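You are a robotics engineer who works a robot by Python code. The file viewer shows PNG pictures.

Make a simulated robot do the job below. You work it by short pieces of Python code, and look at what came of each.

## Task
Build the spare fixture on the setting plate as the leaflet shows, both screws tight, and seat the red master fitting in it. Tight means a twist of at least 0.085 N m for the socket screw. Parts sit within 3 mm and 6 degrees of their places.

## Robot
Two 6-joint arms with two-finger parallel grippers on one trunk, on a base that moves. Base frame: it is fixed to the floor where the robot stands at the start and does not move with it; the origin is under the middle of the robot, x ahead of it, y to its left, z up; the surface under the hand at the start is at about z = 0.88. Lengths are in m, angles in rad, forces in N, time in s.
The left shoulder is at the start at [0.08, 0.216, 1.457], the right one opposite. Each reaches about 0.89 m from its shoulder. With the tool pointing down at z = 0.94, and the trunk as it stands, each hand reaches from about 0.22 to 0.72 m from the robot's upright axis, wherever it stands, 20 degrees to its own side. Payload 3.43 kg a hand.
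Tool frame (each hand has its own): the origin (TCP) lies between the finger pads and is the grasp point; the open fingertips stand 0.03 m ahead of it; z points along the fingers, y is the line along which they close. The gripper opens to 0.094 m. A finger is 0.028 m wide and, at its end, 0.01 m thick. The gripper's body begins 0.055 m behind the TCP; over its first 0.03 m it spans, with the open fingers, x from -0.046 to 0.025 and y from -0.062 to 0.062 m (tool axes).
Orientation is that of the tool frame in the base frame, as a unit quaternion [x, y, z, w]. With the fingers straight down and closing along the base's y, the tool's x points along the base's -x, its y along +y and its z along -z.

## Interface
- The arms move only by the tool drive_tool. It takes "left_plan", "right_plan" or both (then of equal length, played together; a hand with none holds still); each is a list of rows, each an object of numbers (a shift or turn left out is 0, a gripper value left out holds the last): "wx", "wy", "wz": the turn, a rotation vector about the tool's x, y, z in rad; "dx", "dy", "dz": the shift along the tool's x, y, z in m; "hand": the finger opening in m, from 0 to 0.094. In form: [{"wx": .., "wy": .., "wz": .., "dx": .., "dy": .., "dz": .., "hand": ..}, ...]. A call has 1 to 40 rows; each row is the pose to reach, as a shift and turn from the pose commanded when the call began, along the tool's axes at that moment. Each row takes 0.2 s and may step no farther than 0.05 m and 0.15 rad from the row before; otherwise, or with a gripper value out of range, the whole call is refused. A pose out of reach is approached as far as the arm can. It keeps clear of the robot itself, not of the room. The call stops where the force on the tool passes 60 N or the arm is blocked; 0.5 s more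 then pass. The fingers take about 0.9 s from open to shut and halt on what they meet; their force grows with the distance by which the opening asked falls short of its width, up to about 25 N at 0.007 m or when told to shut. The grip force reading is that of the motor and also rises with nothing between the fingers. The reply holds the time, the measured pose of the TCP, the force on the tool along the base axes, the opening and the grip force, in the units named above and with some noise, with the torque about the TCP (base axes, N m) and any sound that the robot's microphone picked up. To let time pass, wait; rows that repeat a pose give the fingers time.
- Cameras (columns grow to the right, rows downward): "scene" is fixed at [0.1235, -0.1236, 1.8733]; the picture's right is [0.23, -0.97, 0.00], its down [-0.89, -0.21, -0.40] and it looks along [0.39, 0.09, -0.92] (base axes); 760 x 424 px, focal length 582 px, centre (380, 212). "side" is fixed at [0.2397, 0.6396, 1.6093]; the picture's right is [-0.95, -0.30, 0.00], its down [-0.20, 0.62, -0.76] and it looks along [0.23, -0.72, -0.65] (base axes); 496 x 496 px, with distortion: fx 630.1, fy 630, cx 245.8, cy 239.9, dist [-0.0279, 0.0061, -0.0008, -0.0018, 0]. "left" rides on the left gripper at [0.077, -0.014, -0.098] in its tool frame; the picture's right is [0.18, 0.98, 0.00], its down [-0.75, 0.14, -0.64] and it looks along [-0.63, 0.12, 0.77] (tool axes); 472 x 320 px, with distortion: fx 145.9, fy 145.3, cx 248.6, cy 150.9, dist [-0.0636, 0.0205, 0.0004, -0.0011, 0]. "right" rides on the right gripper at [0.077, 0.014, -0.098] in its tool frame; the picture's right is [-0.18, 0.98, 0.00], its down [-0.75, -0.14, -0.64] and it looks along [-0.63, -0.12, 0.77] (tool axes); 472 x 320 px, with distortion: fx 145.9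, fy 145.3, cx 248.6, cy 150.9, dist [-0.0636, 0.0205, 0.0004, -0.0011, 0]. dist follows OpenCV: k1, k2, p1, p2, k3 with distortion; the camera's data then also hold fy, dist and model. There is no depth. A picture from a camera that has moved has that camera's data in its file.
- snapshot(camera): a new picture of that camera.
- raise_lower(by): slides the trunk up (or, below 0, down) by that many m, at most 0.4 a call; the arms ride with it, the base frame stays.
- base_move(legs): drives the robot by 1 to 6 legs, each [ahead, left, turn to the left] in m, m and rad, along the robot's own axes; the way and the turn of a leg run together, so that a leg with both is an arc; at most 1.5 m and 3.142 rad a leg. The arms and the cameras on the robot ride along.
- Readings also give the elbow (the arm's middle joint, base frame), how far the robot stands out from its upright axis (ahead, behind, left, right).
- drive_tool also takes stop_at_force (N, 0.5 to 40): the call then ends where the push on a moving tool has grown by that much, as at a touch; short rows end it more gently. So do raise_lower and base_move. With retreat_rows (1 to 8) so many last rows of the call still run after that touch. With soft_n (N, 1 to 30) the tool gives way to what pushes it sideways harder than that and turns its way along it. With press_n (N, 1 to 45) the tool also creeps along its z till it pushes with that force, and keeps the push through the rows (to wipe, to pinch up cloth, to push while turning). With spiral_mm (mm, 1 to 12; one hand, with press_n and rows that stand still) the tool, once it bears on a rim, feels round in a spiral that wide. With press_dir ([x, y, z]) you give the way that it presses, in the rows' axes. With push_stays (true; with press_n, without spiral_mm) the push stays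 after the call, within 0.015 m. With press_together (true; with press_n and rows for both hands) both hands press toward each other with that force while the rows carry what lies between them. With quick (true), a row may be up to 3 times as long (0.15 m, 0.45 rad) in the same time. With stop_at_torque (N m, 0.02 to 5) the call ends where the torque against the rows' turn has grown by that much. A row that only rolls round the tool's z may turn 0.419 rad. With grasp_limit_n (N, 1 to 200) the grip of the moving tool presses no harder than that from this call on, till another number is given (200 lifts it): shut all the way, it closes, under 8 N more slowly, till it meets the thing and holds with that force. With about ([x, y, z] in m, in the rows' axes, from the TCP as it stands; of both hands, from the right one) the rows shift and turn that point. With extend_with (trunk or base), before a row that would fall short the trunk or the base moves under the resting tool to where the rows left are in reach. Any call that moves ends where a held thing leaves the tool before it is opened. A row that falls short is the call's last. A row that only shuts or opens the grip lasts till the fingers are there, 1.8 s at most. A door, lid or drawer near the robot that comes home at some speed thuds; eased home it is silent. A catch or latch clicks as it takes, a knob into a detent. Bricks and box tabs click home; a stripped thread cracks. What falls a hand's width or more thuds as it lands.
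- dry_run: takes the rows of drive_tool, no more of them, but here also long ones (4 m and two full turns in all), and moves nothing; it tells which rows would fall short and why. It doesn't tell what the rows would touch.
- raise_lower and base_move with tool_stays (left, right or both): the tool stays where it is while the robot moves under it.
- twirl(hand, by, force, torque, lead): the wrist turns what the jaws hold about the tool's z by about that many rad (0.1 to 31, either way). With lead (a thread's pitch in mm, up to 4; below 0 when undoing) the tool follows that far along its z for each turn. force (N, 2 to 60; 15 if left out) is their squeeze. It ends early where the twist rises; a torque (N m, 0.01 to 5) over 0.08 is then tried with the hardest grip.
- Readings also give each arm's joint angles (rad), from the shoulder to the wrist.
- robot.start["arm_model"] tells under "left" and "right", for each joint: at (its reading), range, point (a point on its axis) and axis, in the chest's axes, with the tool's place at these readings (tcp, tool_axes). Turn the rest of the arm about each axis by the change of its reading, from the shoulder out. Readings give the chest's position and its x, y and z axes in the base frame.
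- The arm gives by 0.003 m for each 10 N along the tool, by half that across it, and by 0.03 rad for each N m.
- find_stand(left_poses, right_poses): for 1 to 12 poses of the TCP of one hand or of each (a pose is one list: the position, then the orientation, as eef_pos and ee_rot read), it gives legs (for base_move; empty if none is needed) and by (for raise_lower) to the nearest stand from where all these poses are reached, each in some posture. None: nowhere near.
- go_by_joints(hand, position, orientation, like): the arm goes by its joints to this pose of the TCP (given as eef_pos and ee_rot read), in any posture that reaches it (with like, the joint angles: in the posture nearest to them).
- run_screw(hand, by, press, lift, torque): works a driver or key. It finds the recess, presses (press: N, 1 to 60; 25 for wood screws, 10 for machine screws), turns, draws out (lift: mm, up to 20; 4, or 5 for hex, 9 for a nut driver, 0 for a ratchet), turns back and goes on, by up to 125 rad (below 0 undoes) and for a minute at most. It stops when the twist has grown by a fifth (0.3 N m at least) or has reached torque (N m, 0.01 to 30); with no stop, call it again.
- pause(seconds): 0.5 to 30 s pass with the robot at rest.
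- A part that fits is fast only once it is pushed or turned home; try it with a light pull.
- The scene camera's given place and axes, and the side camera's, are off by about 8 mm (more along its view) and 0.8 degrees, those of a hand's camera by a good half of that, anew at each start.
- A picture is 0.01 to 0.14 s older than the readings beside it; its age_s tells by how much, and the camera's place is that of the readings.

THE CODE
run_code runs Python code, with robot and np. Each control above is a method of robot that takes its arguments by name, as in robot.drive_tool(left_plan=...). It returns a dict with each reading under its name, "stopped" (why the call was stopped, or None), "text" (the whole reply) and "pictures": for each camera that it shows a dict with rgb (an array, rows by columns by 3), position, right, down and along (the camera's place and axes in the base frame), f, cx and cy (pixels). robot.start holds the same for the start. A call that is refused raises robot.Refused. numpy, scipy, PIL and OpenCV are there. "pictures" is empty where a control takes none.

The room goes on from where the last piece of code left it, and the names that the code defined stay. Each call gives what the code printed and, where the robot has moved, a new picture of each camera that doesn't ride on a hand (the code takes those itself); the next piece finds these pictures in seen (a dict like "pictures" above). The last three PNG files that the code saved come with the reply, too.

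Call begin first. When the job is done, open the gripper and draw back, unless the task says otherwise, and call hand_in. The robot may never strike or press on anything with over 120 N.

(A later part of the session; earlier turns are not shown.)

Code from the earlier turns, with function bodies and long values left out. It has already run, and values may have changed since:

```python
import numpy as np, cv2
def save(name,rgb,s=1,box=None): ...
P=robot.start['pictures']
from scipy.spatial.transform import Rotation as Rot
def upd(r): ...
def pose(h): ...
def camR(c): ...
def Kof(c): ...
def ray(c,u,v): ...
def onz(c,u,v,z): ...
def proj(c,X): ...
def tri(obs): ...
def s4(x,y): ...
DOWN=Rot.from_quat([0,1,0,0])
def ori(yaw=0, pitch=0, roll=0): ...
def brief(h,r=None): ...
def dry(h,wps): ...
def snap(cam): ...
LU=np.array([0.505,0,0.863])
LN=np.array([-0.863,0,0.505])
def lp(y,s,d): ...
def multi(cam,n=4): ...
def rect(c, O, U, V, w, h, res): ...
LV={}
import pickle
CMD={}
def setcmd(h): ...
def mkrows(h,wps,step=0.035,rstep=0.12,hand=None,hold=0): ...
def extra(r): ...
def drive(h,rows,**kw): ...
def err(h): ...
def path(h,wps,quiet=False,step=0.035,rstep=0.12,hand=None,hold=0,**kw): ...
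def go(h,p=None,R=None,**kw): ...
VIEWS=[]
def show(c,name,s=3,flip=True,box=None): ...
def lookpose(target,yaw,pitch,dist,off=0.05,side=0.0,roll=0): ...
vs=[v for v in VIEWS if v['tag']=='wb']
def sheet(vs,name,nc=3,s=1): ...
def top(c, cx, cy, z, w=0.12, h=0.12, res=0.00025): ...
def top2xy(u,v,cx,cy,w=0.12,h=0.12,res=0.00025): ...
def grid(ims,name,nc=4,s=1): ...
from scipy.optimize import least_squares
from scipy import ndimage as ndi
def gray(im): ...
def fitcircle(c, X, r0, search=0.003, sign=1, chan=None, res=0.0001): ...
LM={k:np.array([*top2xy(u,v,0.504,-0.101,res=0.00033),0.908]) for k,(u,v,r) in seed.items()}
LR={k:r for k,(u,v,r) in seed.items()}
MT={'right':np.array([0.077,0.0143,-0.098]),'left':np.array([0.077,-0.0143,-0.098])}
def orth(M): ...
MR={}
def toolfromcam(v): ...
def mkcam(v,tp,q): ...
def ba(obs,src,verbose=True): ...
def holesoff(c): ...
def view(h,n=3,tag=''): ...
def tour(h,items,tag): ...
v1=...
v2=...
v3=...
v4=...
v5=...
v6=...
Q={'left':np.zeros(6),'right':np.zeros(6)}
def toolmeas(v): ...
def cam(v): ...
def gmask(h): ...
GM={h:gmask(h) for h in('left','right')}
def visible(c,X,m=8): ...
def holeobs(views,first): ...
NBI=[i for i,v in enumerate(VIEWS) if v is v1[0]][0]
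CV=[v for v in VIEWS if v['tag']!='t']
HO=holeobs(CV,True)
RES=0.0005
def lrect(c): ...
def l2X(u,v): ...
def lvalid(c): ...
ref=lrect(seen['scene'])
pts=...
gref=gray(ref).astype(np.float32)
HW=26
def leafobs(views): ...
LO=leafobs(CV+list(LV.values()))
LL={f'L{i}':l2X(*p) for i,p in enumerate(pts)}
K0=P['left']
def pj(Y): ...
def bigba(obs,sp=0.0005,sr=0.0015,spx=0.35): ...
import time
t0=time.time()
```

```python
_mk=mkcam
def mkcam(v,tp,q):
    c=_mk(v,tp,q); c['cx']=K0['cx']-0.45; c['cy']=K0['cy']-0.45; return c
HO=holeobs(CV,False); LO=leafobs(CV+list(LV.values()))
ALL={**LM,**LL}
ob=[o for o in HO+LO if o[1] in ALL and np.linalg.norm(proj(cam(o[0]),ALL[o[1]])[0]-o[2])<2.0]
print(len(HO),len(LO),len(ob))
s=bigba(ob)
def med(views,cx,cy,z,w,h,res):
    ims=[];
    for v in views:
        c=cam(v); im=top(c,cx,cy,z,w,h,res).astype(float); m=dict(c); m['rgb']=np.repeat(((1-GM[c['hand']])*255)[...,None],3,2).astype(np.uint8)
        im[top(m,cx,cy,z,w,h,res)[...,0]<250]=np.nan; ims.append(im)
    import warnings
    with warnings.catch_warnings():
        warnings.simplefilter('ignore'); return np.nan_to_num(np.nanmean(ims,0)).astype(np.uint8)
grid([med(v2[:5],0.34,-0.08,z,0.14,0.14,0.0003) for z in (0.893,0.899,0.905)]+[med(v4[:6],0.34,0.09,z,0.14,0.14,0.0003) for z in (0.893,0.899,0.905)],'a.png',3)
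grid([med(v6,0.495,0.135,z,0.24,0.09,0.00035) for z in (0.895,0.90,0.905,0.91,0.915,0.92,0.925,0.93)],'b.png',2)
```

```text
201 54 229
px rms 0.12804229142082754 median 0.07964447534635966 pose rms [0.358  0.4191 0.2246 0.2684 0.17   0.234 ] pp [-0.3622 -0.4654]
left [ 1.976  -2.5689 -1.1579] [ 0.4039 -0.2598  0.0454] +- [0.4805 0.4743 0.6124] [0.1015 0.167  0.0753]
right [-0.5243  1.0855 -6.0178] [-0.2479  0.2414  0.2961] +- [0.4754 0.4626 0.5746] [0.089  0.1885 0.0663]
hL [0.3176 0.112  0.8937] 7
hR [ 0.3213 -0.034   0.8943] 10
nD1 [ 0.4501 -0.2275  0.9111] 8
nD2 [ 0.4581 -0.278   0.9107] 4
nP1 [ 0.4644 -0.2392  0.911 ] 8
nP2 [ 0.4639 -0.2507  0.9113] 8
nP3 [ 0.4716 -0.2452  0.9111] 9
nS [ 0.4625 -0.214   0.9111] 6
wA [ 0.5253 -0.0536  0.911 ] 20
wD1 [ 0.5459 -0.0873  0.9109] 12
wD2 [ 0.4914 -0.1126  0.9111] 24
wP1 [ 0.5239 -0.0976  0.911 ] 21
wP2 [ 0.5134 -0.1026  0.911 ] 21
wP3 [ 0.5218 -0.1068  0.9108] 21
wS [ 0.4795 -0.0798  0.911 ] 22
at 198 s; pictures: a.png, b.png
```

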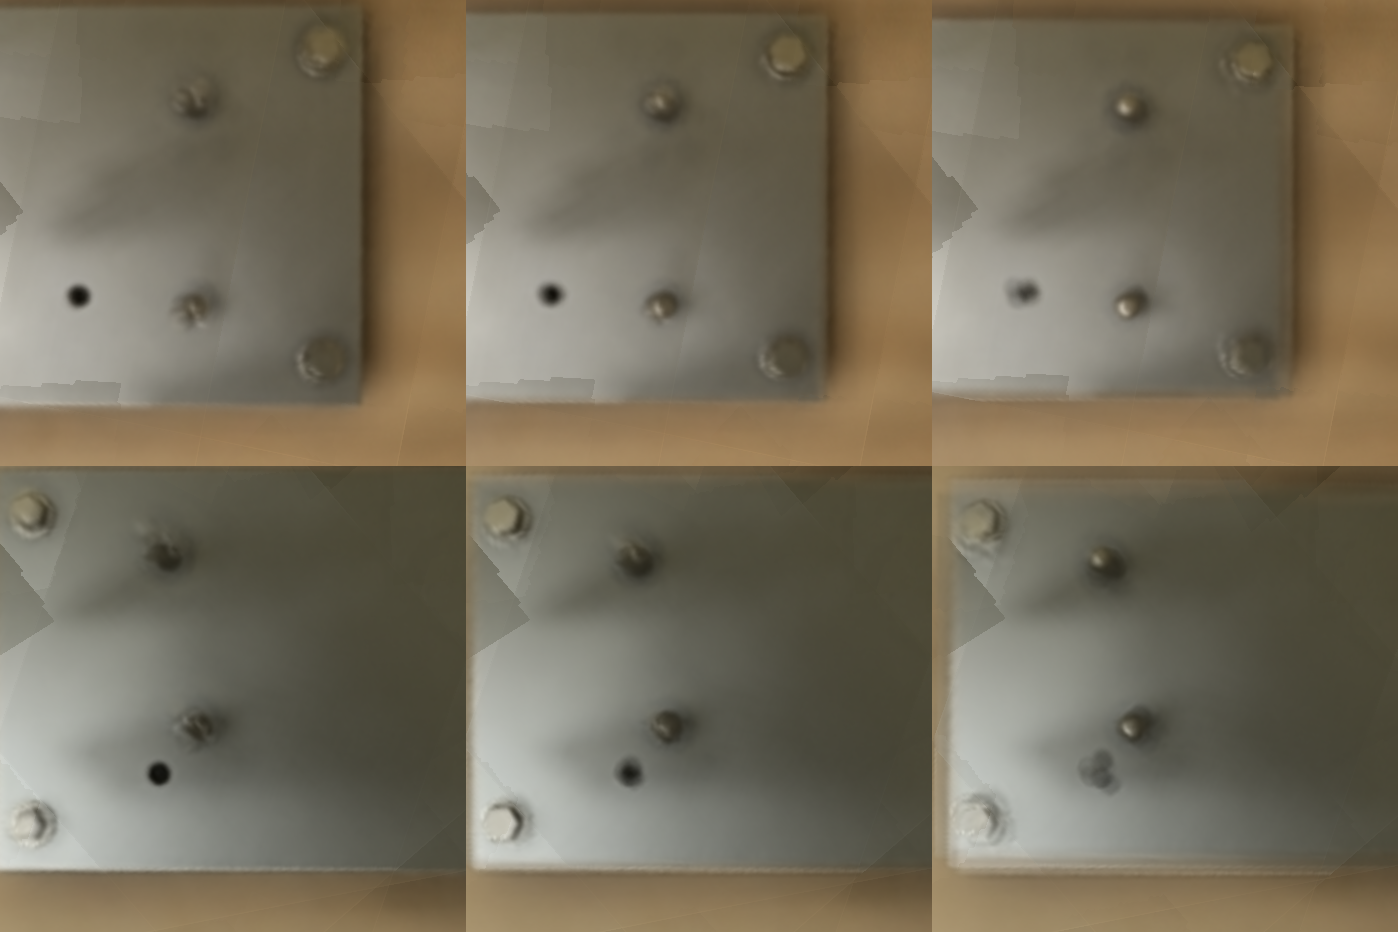

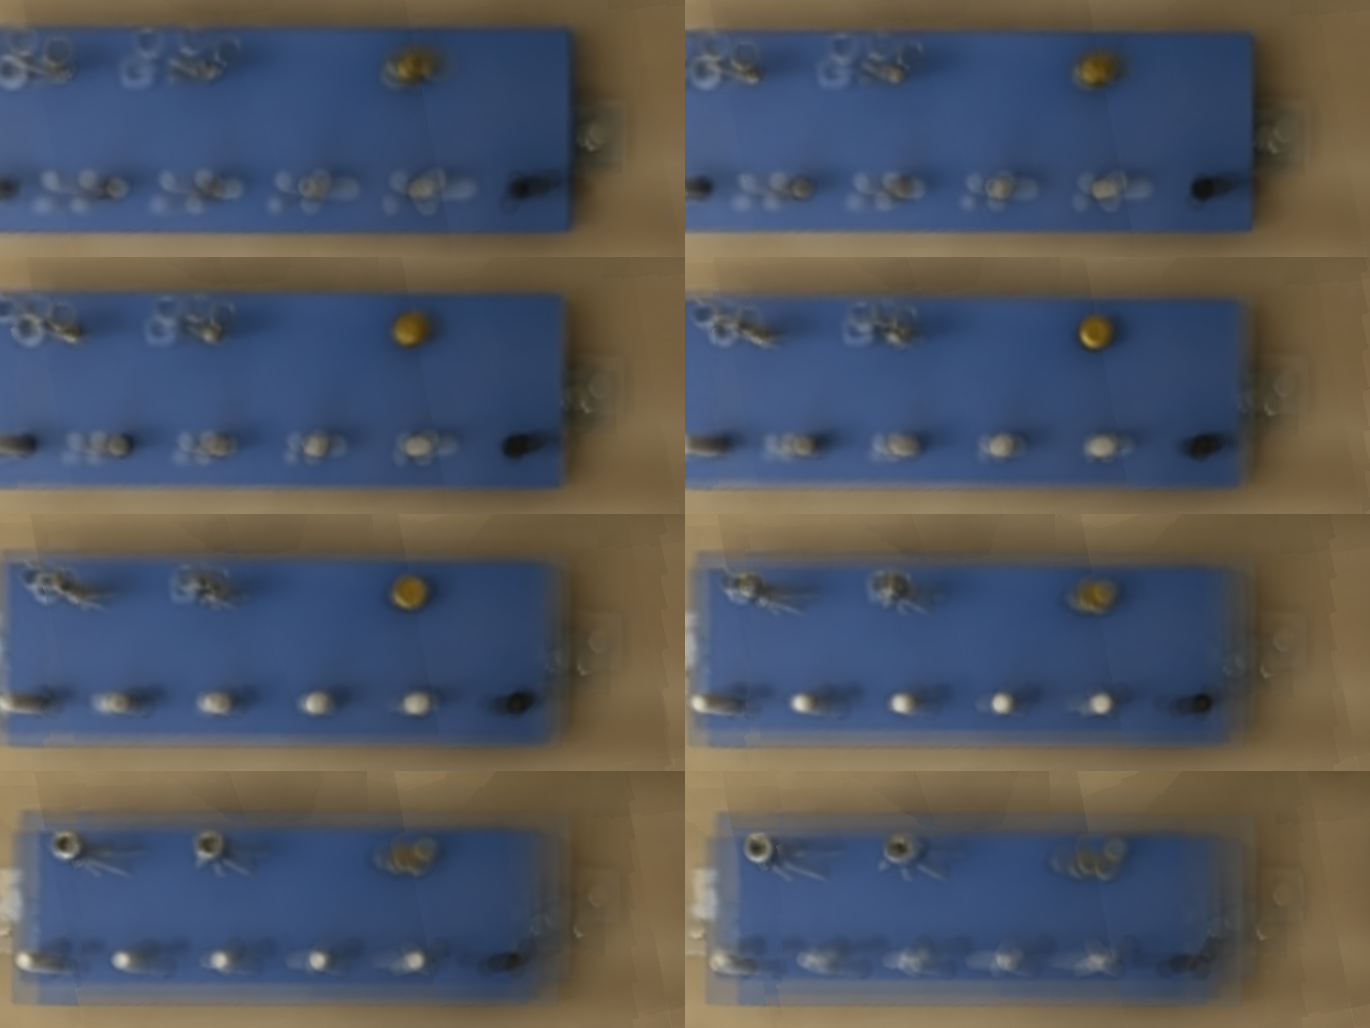

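```python
def rigid2(A,B):
    A=np.array(A)[:,:2];B=np.array(B)[:,:2];a=A.mean(0);b=B.mean(0);H=(A-a).T@(B-b)
    th=np.arctan2(H[0,1]-H[1,0],H[0,0]+H[1,1]);R=np.array([[np.cos(th),-np.sin(th)],[np.sin(th),np.cos(th)]])
    return th,R,b-R@a,((A-a)@R.T+b-B)*1000
DW={'R1':np.array([0.3778,-0.069,0.905]),'R2':np.array([0.3183,-0.0692,0.905]),'L2':np.array([0.3817,0.1086,0.905]),'L1':np.array([0.3316,0.0996,0.905])}
TW=rigid2([LM['wD1'],LM['wD2'],LM['wS']],[DW['R1'],DW['R2'],LM['hR']]);TN=rigid2([LM['nD2'],LM['nD1'],LM['nS']],[DW['L2'],DW['L1'],LM['hL']])
print(np.degrees(TW[0]),TW[3],np.degrees(TN[0]),TN[3])
FIN={}
for k in LM:
    if k[0] in 'wn':
        T=TW if k[0]=='w' else TN; FIN[k]=np.r_[T[1]@LM[k][:2]+T[2],0.924]; print(k,FIN[k])
def topT(views,T,cx,cy,z,w,h,res):
    R,t=T[1],T[2]; O=R.T@(np.array([cx+h/2,cy+w/2])-t); U=R.T@[0,-1.];V=R.T@[-1.,0]
    return np.mean([rect(cam(v),[*O,z],[*U,0],[*V,0],w,h,res) for v in views],0).astype(np.uint8)
a=topT([vs[i] for i in (0,1,6,7,8,9,10)]+v5[:4],TW,0.345,-0.05,0.911,0.1,0.1,0.00015)
b=topT(v3[:3]+v3[4:],TN,0.345,0.11,0.911,0.1,0.1,0.00015)
grid([a,b],'a.png',2)
pickle.dump((Q,LM,LL),open('cal.pkl','wb'))
```

```text
-24.992024152101738 [[ 0.3401 -0.0471]
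 [-0.2398  0.2678]
 [-0.1003 -0.2207]] 90.92780259581146 [[ 0.0756  0.002 ]
 [-0.1819  0.1336]
 [ 0.1063 -0.1357]]
wA [ 0.3737 -0.0298  0.924 ]
wD1 [ 0.3781 -0.069   0.924 ]
wP1 [ 0.3539 -0.069   0.924 ]
wP3 [ 0.3481 -0.0765  0.924 ]
wP2 [ 0.3423 -0.0691  0.924 ]
wD2 [ 0.3181 -0.0689  0.924 ]
wS [ 0.3212 -0.0342  0.924 ]
nS [0.3177 0.1119 0.924 ]
nD1 [0.3314 0.0997 0.924 ]
nP1 [0.3429 0.1142 0.924 ]
nP3 [0.3488 0.1216 0.924 ]
nP2 [0.3544 0.114  0.924 ]
nD2 [0.3818 0.1086 0.924 ]
at 198 s; pictures: a.png
```

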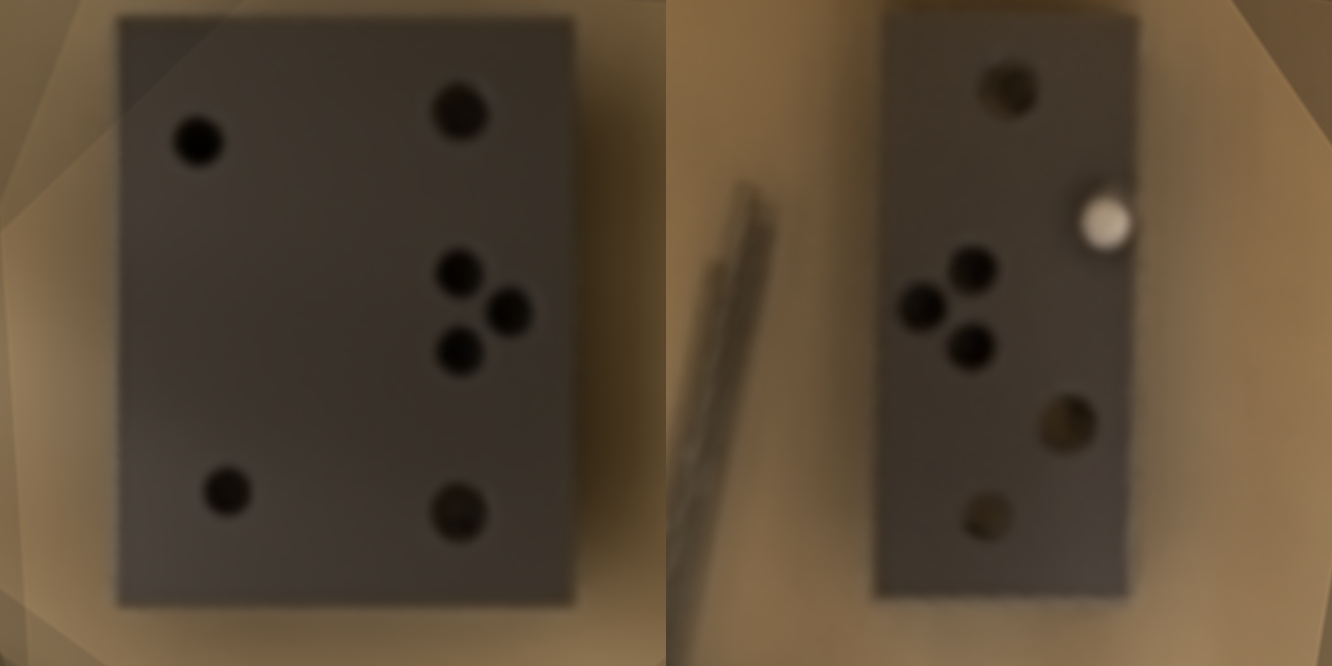

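```python
go('left',[0.47,0.22,1.0],ori(0,0),quiet=True)
WC=np.array([0.3484,-0.052]); wc0=TW[1].T@(WC-TW[2]); print(wc0)
path('right',[([0.36,-0.2,0.985],None),([*wc0,0.975],ori(25))])
c=view('right',tag='x'); cc=cam(c)
for k in('wD2','wS','wP2'):
    f=fitcircle(cc,LM[k],LR[k]); print(k,(f['P']-LM[k])*1000 if f else None)
show(c,'a.png')
```

```text
[ 0.5117 -0.0845]
t=204.0 right p=[ 0.5136 -0.0848  0.9729] z=[-0.0067  0.0026 -1.    ] yaw=24.5 F=[-0.2, 1.3, -0.3] T=[0.02, 0.02, 0.01] w=0.0938 gf=0.1 stop=None
     err mm/deg [ 1.88 -0.34 -2.1 ] [ 0.15  0.39 -0.51]
wD2 [-0.0697  0.1092  0.    ]
wS [0.0302 0.1045 0.    ]
wP2 [-0.0352  0.0431  0.    ]
at 204 s; pictures: scene, side, a.png
```

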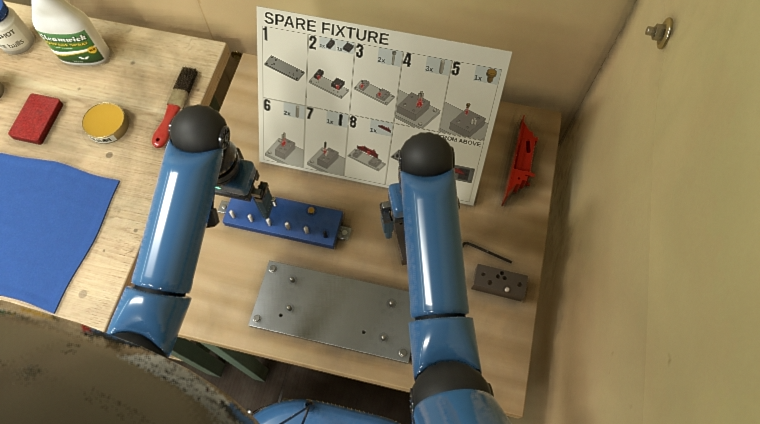

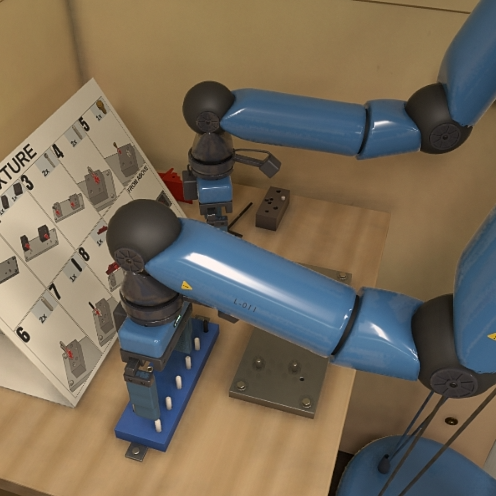

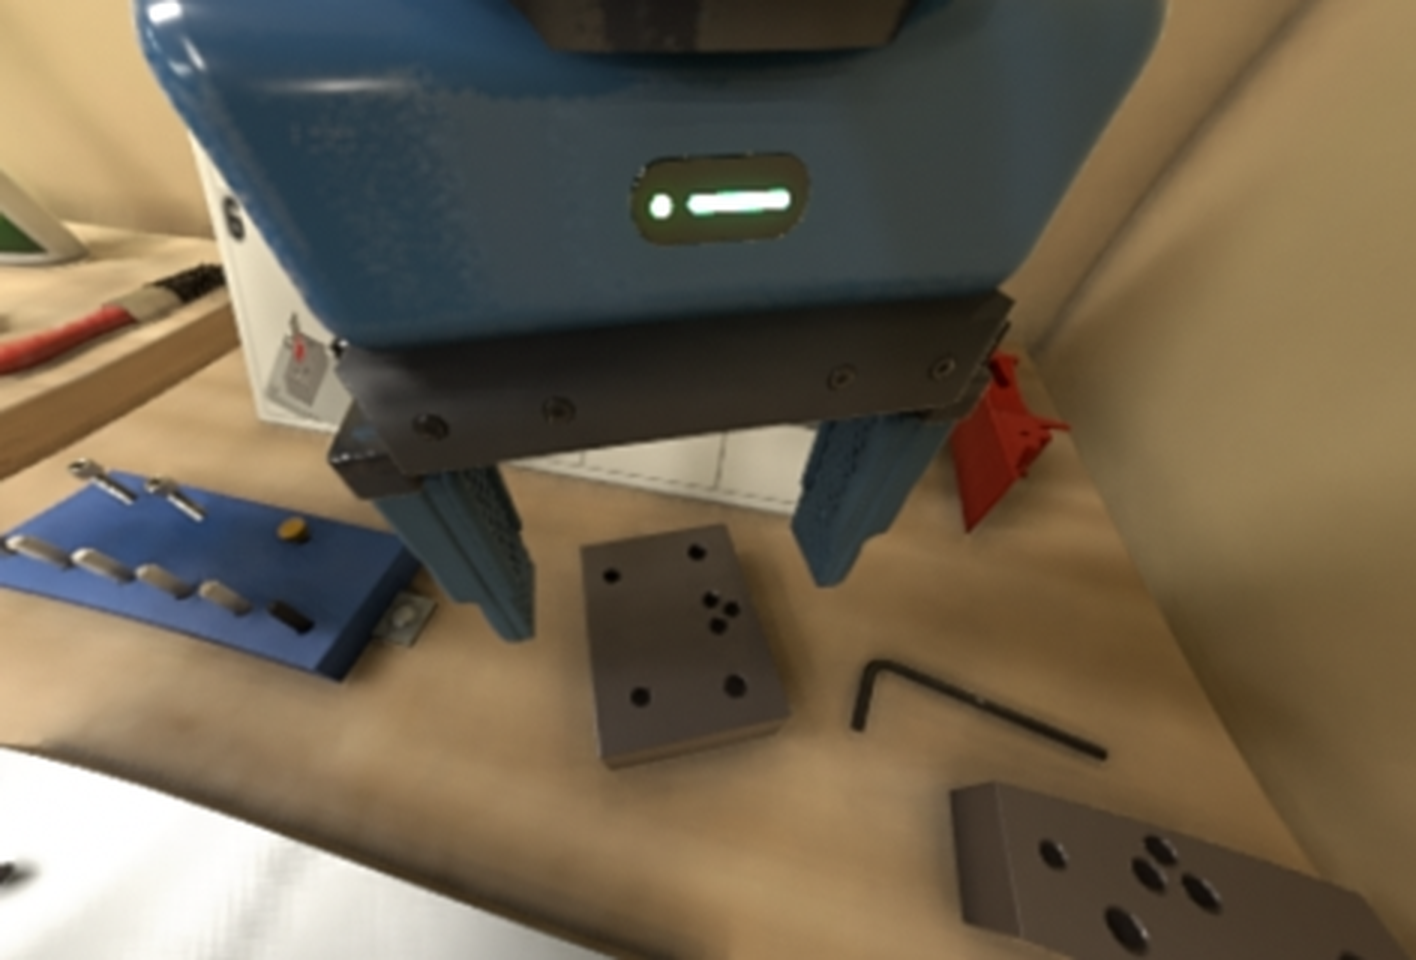

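```python
def fine(h,p,R,tol=0.0008,rtol=0.2,n=3,meas=None,verbose=True):
    p=np.array(p,float)
    for i in range(n+1):
        v=view(h,2,tag='f'); VIEWS.pop()
        pm,Rm=(meas or toolmeas)(v); CMD[h]=(pm,Rm)
        e=pm-p; er=np.degrees((Rm*R.inv()).as_rotvec())
        if verbose: print('  fine',np.round(e*1000,2),np.round(er,2))
        if (np.abs(e[:2]).max()<tol and abs(e[2])<max(tol,0.001) and np.abs(er).max()<rtol) or i==n: break
        go(h,p,R,quiet=True)
    return v
def grip(h,w,**kw):
    r=drive(h,[{'hand':float(w)}],**kw); brief(h); return r
def fmean(h,sec=1.0):
    r=upd(robot.pause(seconds=sec)); return np.array(r[h+'_contact_force']),np.array(r[h+'_wrist_torque'])
go('right',[*wc0,0.955],ori(25),quiet=True)
fine('right',[*wc0,0.955],ori(25))
go('right',[*wc0,0.920],ori(25),stop_at_force=6)
grip('right',0.0)
print(fmean('right'))
c=view('right',tag='x'); show(c,'a.png')
```

```text
fine [ 0.67  0.15 -3.01] [ 0.12  0.46 -0.53]
  fine [ 0.46 -0.75  0.58] [-0.4  -0.18 -0.01]
  fine [-0.5   0.66  1.38] [ 0.21  0.03 -0.07]
  fine [ 0.59 -0.28 -0.05] [ 0.2   0.01 -0.09]
t=210.1 right p=[ 0.5112 -0.0859  0.9205] z=[-0.0015 -0.0024 -1.    ] yaw=25.2 F=[-0.5, -0.9, -0.3] T=[0.02, -0.02, 0.02] w=0.0938 gf=0.1 stop=None
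     err mm/deg [-0.52 -1.44  0.5 ] [-0.14  0.09  0.18]
t=211.7 right p=[ 0.5112 -0.086   0.92  ] z=[-0.0015 -0.0024 -1.    ] yaw=25.2 F=[-0.1, -1.0, 0.1] T=[-0.02, -0.03, -0.02] w=0.0693 gf=24.8 stop=None
(array([-0.1, -0.3, -1.1]), array([0.01, 0.01, 0.01]))
at 213 s; pictures: scene, side, a.png
```

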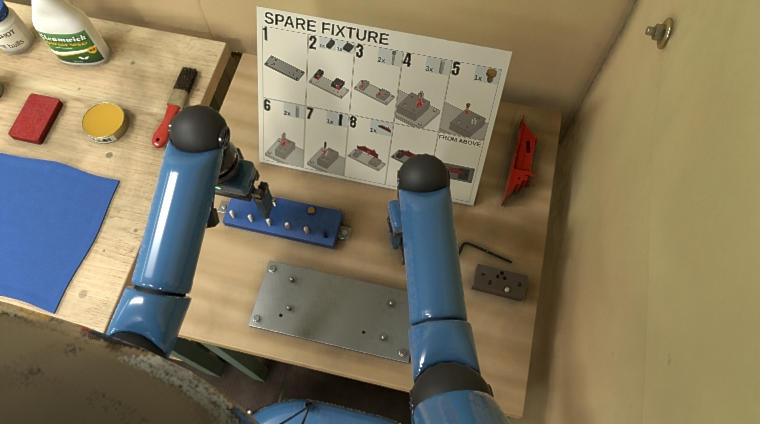

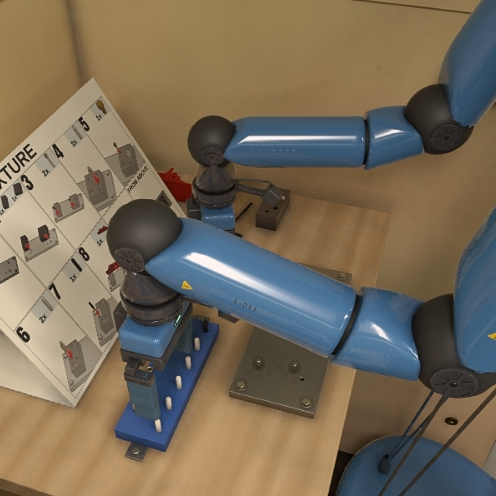

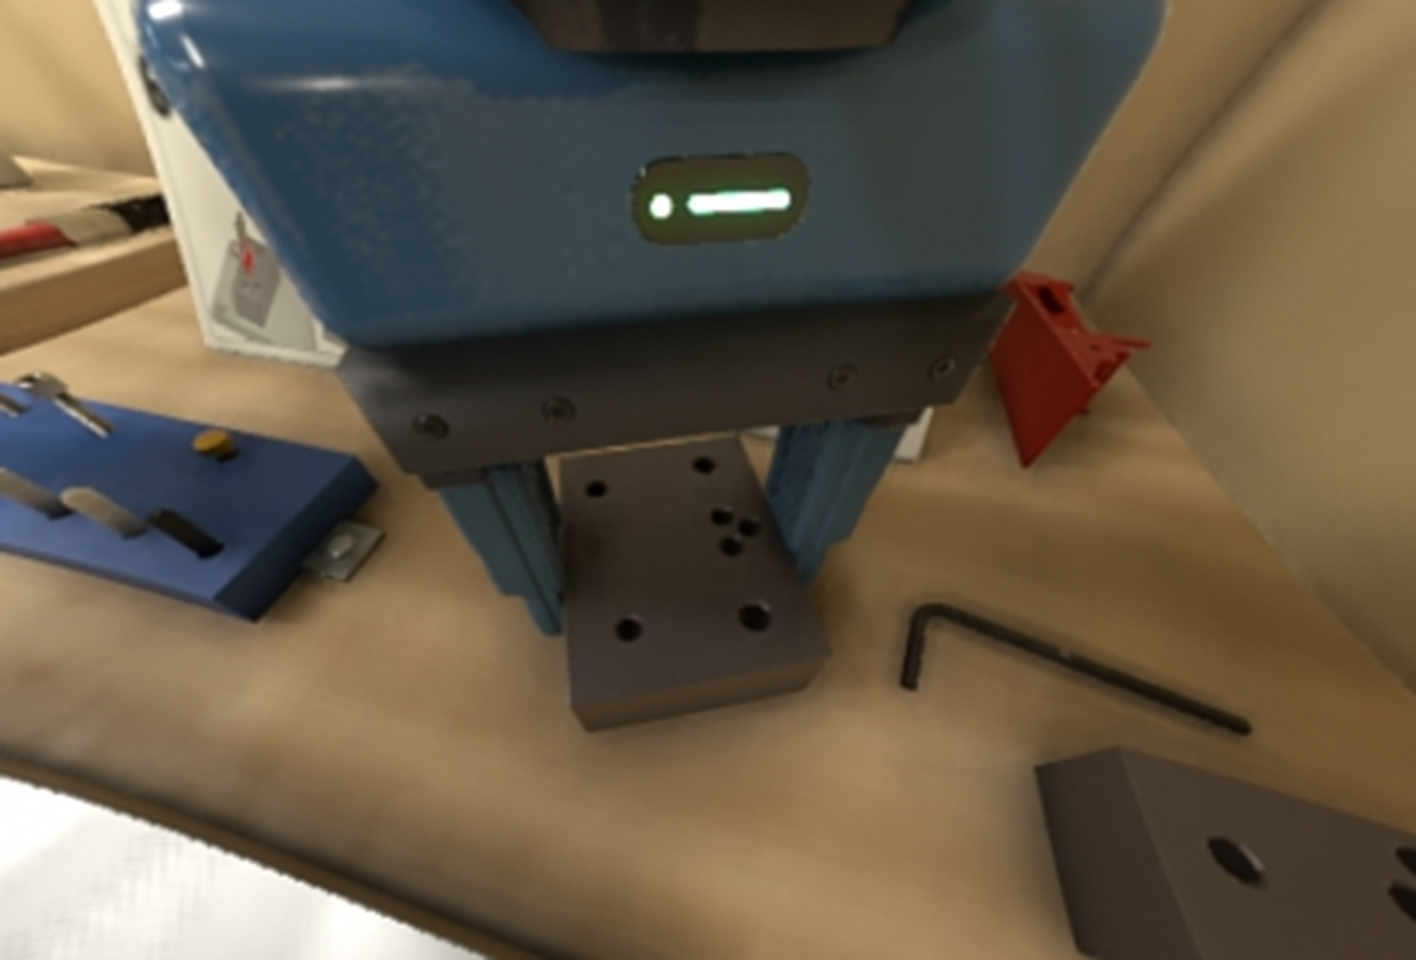

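```python
def toolcam(v):
    return mkcam(v,(np.zeros(3),Rot.identity()),Q[v['hand']])
def blockpose(v,ks,model,p0,R0,search=0.003):
    # model pts (world at some reference) -> refine rigid transform X'=R(X-c)+c+t using circles
    cc=cam(v); o=[]
    for k in ks:
        X=R0.apply(model[k])+p0
        if not (0<proj(cc,X)[0][0]<472): continue
        f=fitcircle(cc,X,LR[k],search)
        if f and f['rms']<0.0005 and f['score']>0.1: o.append((k,f['uv']))
    M=np.array([R0.apply(model[k])+p0 for k,_ in o]); uv=np.array([u for _,u in o]); c0=M.mean(0)
    def fn(x): return np.r_[((proj(cc,Rot.from_rotvec(x[3:]).apply(M-c0)+c0+x[:3])-uv)/0.2).ravel(),x[3:5]/0.01]
    s=least_squares(fn,np.zeros(6),loss='soft_l1'); dR=Rot.from_rotvec(s.x[3:])
    print('  block fit',len(o),'rms px',np.round(np.sqrt(np.mean(s.fun[:-2]**2))*0.2,2),'dt',np.round(s.x[:3]*1000,2),'dr',np.round(np.degrees(s.x[3:]),2))
    return dR.apply(p0-c0)+c0+s.x[:3],dR*R0
WK=[k for k in LM if k[0]=='w'];NK=[k for k in LM if k[0]=='n']
pb,Rb=blockpose(c,WK,LM,np.zeros(3),Rot.identity()); pt,Rt=toolmeas(c)
HELD={k:Rt.inv().apply(Rb.apply(LM[k])+pb-pt) for k in WK}
go('right',[*wc0,0.935],ori(25),step=0.005); print(fmean('right'))
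go('right',[*wc0,0.968],ori(25),step=0.015)
go('right',[*WC,0.968],ori(0),step=0.02)
c=view('right',tag='x'); show(c,'a.png'); pt,Rt=toolmeas(c)
pb,Rb=blockpose(c,WK,HELD,pt,Rt)
for k in WK: print(k,Rb.apply(HELD[k])+pb,FIN[k])
```

```text
block fit 7 rms px 0.12 dt [ 0.54 -0.92  0.3 ] dr [ 0.35 -0.63 -0.03]
t=214.4 right p=[ 0.5116 -0.0837  0.9366] z=[-0.003  -0.0048 -1.    ] yaw=25.2 F=[-0.2, 0.6, -2.5] T=[-0.03, -0.01, 0.0] w=0.0693 gf=25.4 stop=None
     err mm/deg [-0.12  0.76  1.6 ] [-0.27  0.17  0.18]
(array([ 0.1,  0.4, -3.1]), array([-0.01,  0.02,  0.03]))
t=216.4 right p=[ 0.5127 -0.0823  0.9704] z=[-0.003  -0.0048 -1.    ] yaw=25.2 F=[0.2, 0.1, -2.5] T=[0.02, 0.01, -0.02] w=0.0693 gf=25.2 stop=None
     err mm/deg [0.98 2.16 2.4 ] [-0.27  0.17  0.18]
t=218.7 right p=[ 0.3474 -0.051   0.9676] z=[ 0.    -0.004 -1.   ] yaw=0.6 F=[0.4, 0.5, -1.9] T=[0.02, -0.02, 0.0] w=0.0693 gf=24.7 stop=None
     err mm/deg [-1.   1.  -0.4] [-0.23  0.    0.57]
  block fit 7 rms px 0.05 dt [ 0.2  -0.03 -0.56] dr [0.12 0.19 0.18]
wA [ 0.3743 -0.0302  0.9593] [ 0.3737 -0.0298  0.924 ]
wD1 [ 0.3791 -0.0694  0.9592] [ 0.3781 -0.069   0.924 ]
wP1 [ 0.3549 -0.0696  0.959 ] [ 0.3539 -0.069   0.924 ]
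wP3 [ 0.3492 -0.0772  0.9588] [ 0.3481 -0.0765  0.924 ]
wP2 [ 0.3432 -0.0698  0.9589] [ 0.3423 -0.0691  0.924 ]
wD2 [ 0.319  -0.0698  0.9588] [ 0.3181 -0.0689  0.924 ]
wS [ 0.3218 -0.0351  0.9587] [ 0.3212 -0.0342  0.924 ]
at 219 s; pictures: scene, side, a.png
```

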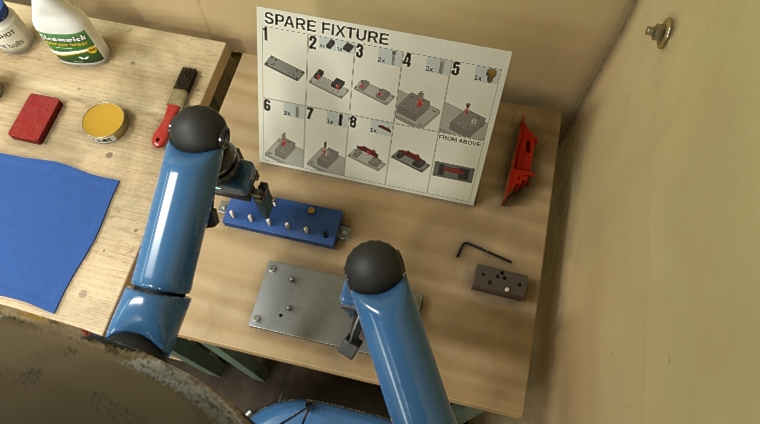

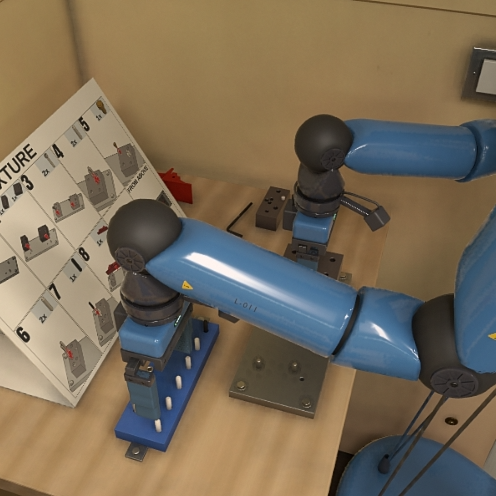

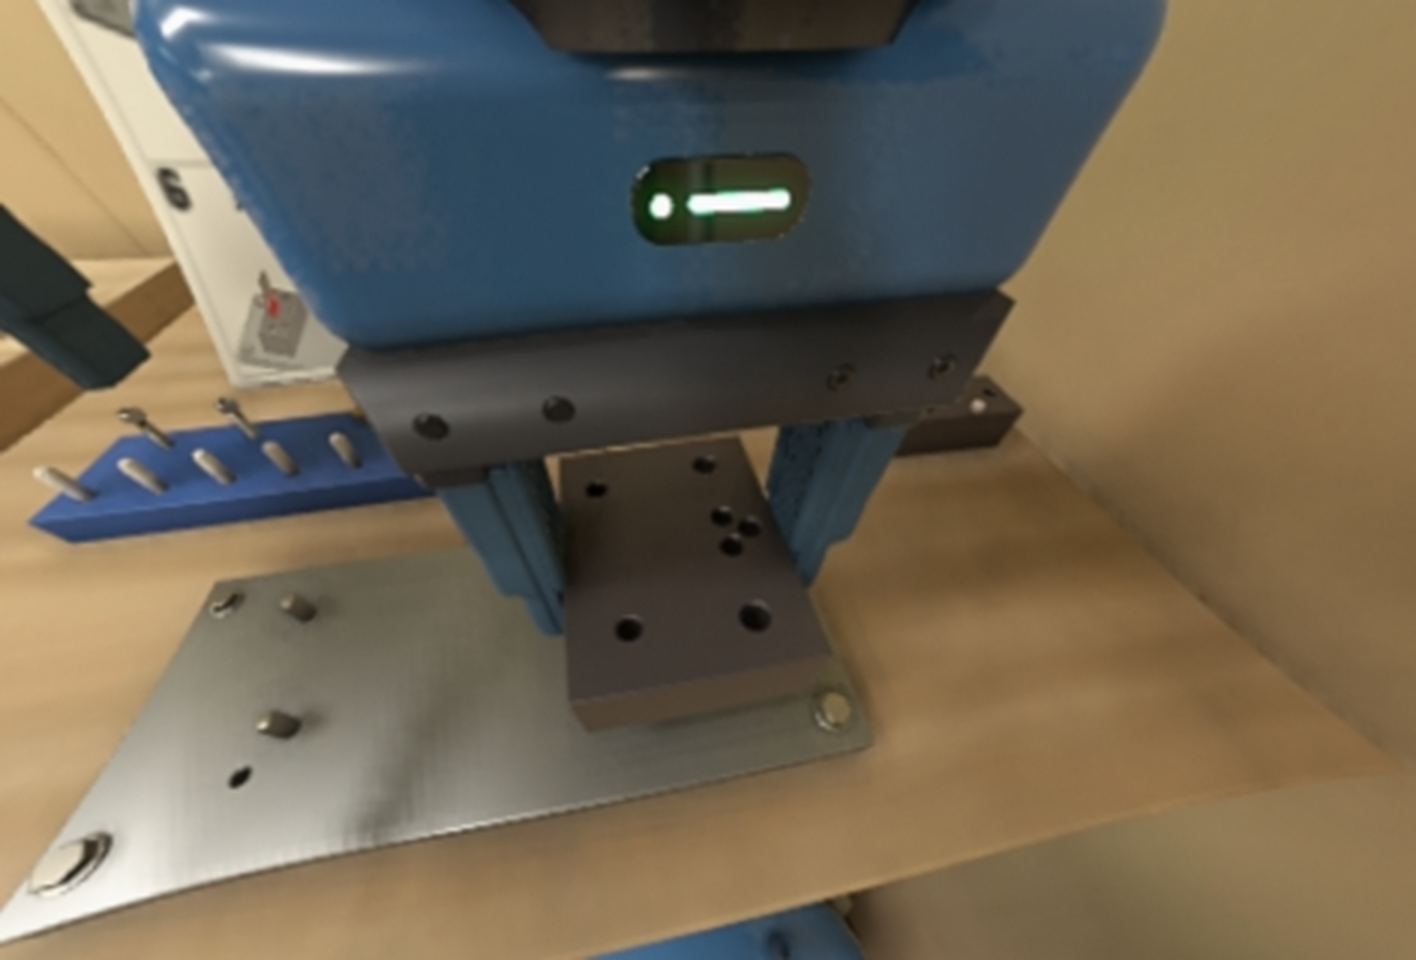

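```python
HELD={k:Rt.inv().apply(Rb.apply(HELD[k])+pb-pt) for k in WK}
def placepose(HELD,ks):
    A=np.array([DOWN.apply(HELD[k]) for k in ks]); B=np.array([FIN[k] for k in ks])
    th,R2,t,e=rigid2(A,B); return np.r_[t,(B[:,2]-A[:,2]).mean()],ori(np.degrees(th))
pp,Rp=placepose(HELD,WK); print(pp,np.degrees((Rp*DOWN.inv()).as_rotvec()))
go('right',pp+[0,0,0.016],Rp,step=0.01,quiet=True)
v=fine('right',pp+[0,0,0.016],Rp,tol=0.0006,rtol=0.25,n=4)
f=fitcircle(cam(v),LM['hL'],0.003); print('hL seen off',(f['P']-LM['hL'])*1000)
go('right',pp+[0,0,-0.002],Rp,step=0.002,stop_at_force=5)
print(fmean('right'))
c=view('right',tag='x'); show(c,'a.png'); print(toolmeas(c)[0]-pp)
```

```text
[ 0.3466 -0.0516  0.9325] [0.     0.     0.0387]
  fine [-2.04  0.14  1.45] [-0.32 -0.02  0.5 ]
  fine [ 1.05  0.11 -0.74] [ 0.23  0.1  -0.03]
  fine [-0.42 -0.12  0.3 ] [ 0.22  0.1  -0.03]
hL seen off [-0.4871  0.0837  0.    ]
  >> ["stopped in row 10 (right hand): the force on the tool changed by as much as was asked; the commanded pose now lies on the row's line, as far along as the tool got"]
t=224.9 right p=[ 0.3465 -0.0518  0.9337] z=[-0.002 -0.004 -1.   ] yaw=-0.0 F=[-0.1, 1.1, -2.6] T=[0.07, 0.05, -0.01] w=0.0693 gf=25.2 stop=stopped in row 10 (right hand): the force on the tool changed by as much as was asked; the commanded pose now lies on the row's line, as far along as the tool got
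     err mm/deg [0. 0. 0.] [0. 0. 0.]
(array([-0.1,  0.4, -2.4]), array([ 0.02,  0.06, -0.04]))
[-0.0005 -0.0001  0.0007]
at 226 s; pictures: scene, side, a.png
```

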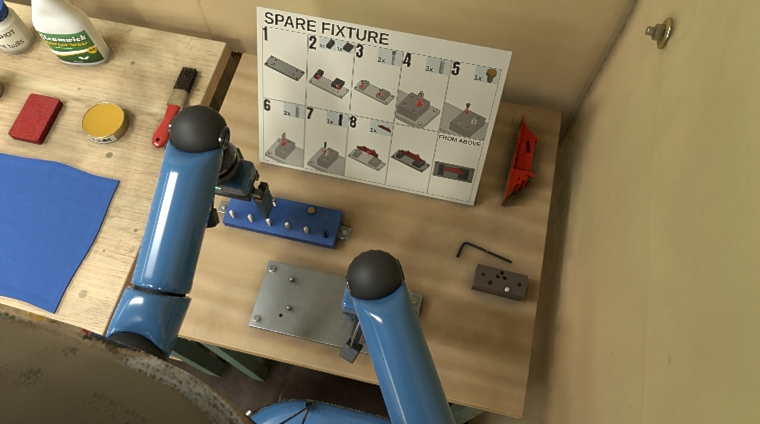

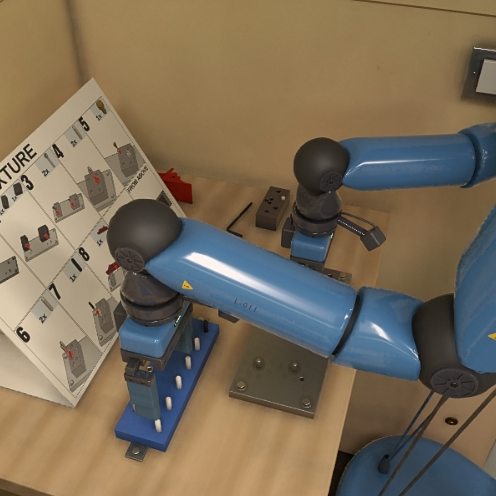

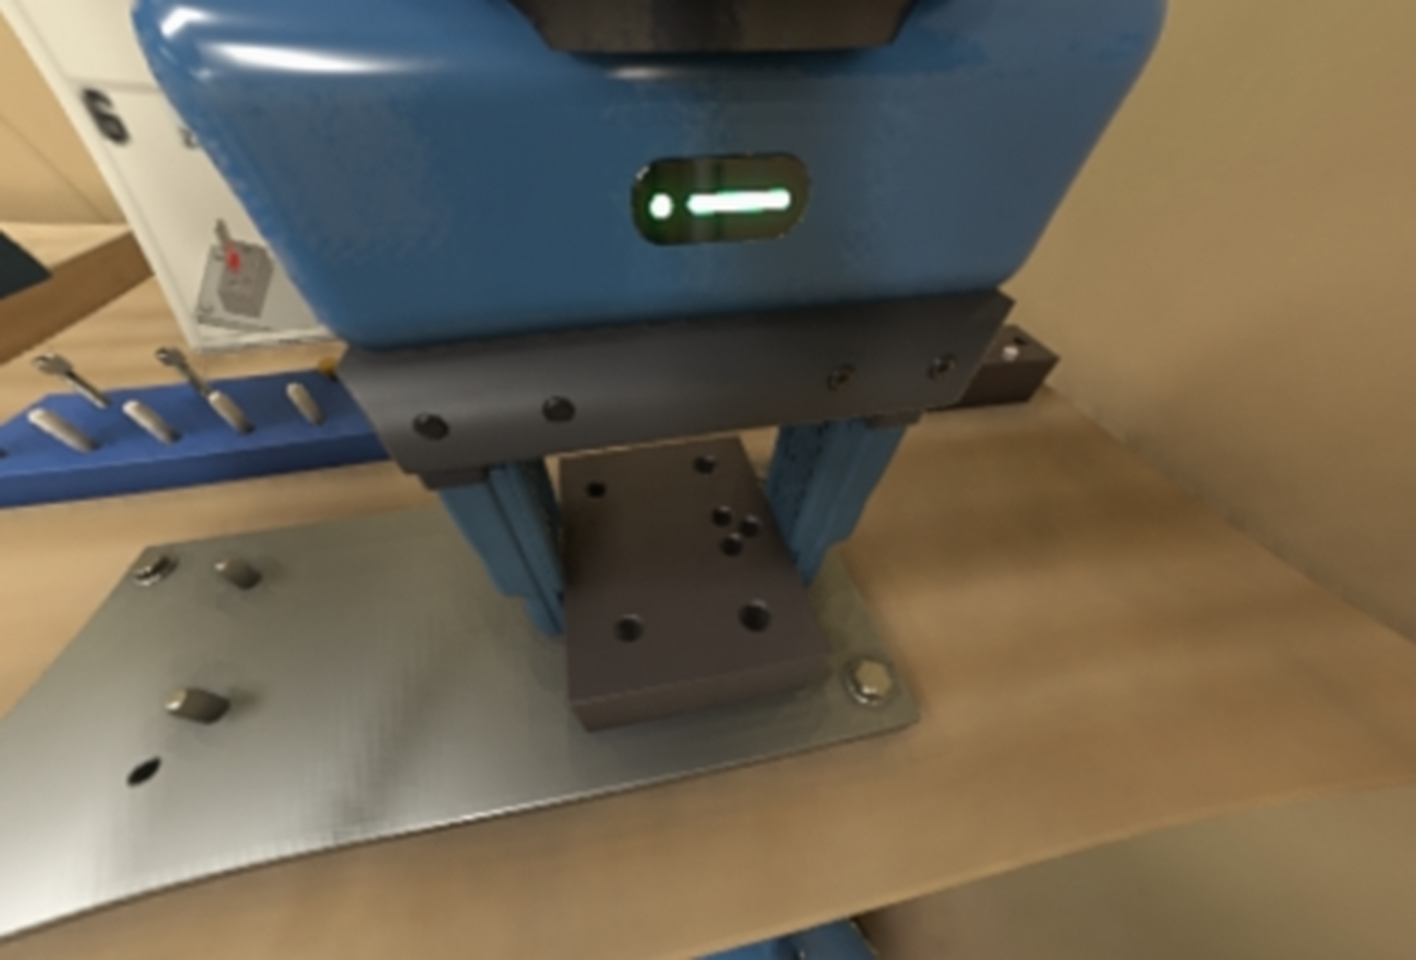

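```python
def press(h,N,n=8,**kw):
    r=drive(h,[{'dz':0.0} for _ in range(n)],press_n=N,**kw); brief(h); return r
press('right',12)
c=view('right',tag='x'); print(toolmeas(c)[0]-pp)
grip('right',0.09)
p,R=CMD['right']; go('right',p+[0,0,0.04],R,step=0.015)
go('right',[0.385,-0.052,0.975],ori(0),quiet=True)
c=view('right',tag='x'); show(c,'a.png')
pb,Rb=blockpose(c,WK,FIN,np.zeros(3),Rot.identity())
```

```text
t=228.2 right p=[ 0.3464 -0.0518  0.9335] z=[ 0.006  0.    -1.   ] yaw=0.0 F=[-2.2, -1.8, 11.8] T=[-0.43, 0.05, -0.19] w=0.0693 gf=24.6 stop=None
[-0.0003  0.0005  0.0009]
t=230.5 right p=[ 0.3478 -0.0523  0.9326] z=[ 0.004 -0.002 -1.   ] yaw=-0.1 F=[0.3, 0.0, -0.6] T=[0.03, 0.02, 0.0] w=0.0903 gf=0.0 stop=None
t=231.5 right p=[ 0.3471 -0.0532  0.9677] z=[ 0.006 -0.002 -1.   ] yaw=0.0 F=[0.1, 0.1, 0.0] T=[0.02, 0.04, -0.02] w=0.0903 gf=0.0 stop=None
     err mm/deg [ 0.7 -1.4 -5.8] [-0.11  0.   -0.  ]
  block fit 7 rms px 0.12 dt [0.76 0.64 0.74] dr [-0.21  0.42 -0.32]
at 233 s; pictures: scene, side, a.png
```

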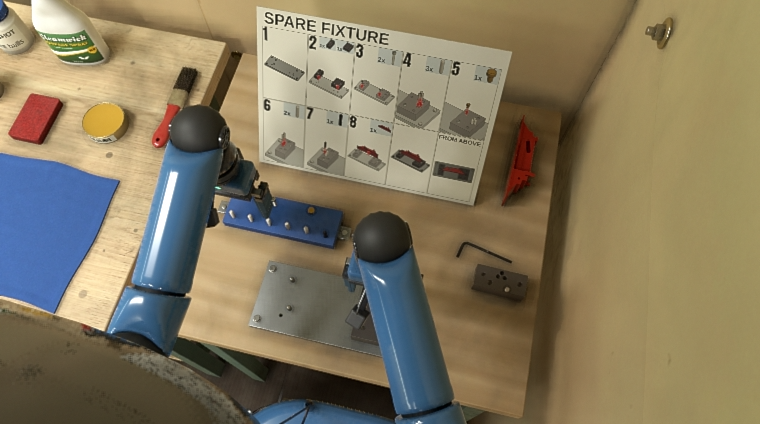

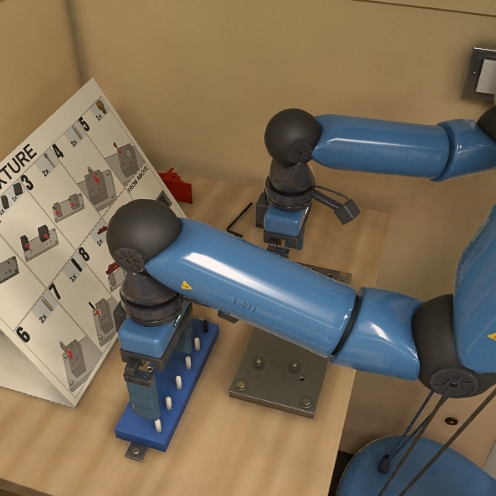

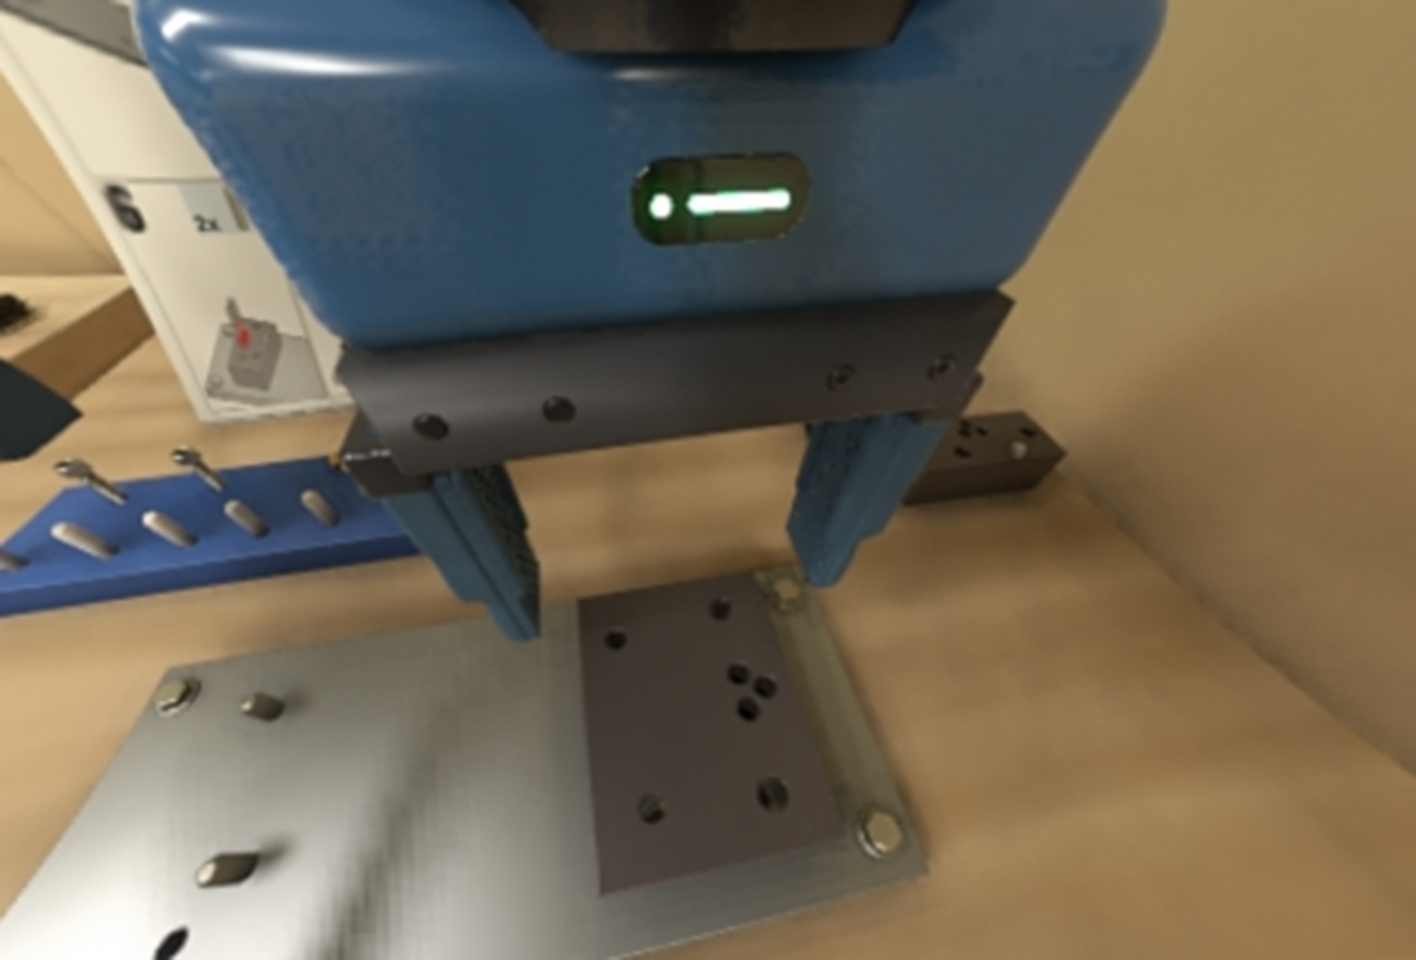

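```python
print(dry('left',[([0.46,0.33,1.05],ori(0,10))]))
go('left',[0.46,0.33,1.05],ori(0,10),quiet=True)
NC=np.array([0.349,0.1087]); nc0=TN[1].T@(NC-TN[2]); print(nc0)
path('right',[([0.40,-0.15,0.985],ori(-45)),([*nc0,0.965],ori(-92))],hand=0.062)
c=fine('right',[*nc0,0.96],ori(-92),n=2)
pb,Rb=blockpose(c,NK,LM,np.zeros(3),Rot.identity()); show(c,'a.png')
```

```text
every row is in reach
[ 0.4587 -0.2452]
t=237.5 right p=[ 0.4584 -0.2465  0.96  ] z=[-0.003  -0.0084 -1.    ] yaw=-92.1 F=[-0.8, -0.7, -0.1] T=[0.01, -0.01, -0.02] w=0.0624 gf=0.0 stop=None
     err mm/deg [-0.35 -1.3  -5.  ] [-0.48  0.17 -0.11]
  fine [-0.51 -1.28 -0.09] [-0.49  0.23 -0.06]
  fine [1.42 0.31 0.03] [ 0.07 -0.16  0.  ]
  fine [-0.17  0.06 -0.41] [ 0.1  -0.21  0.02]
  block fit 6 rms px 0.1 dt [ 0.18  0.56 -0.2 ] dr [0.18 0.13 0.17]
at 240 s; pictures: scene, side, a.png
```

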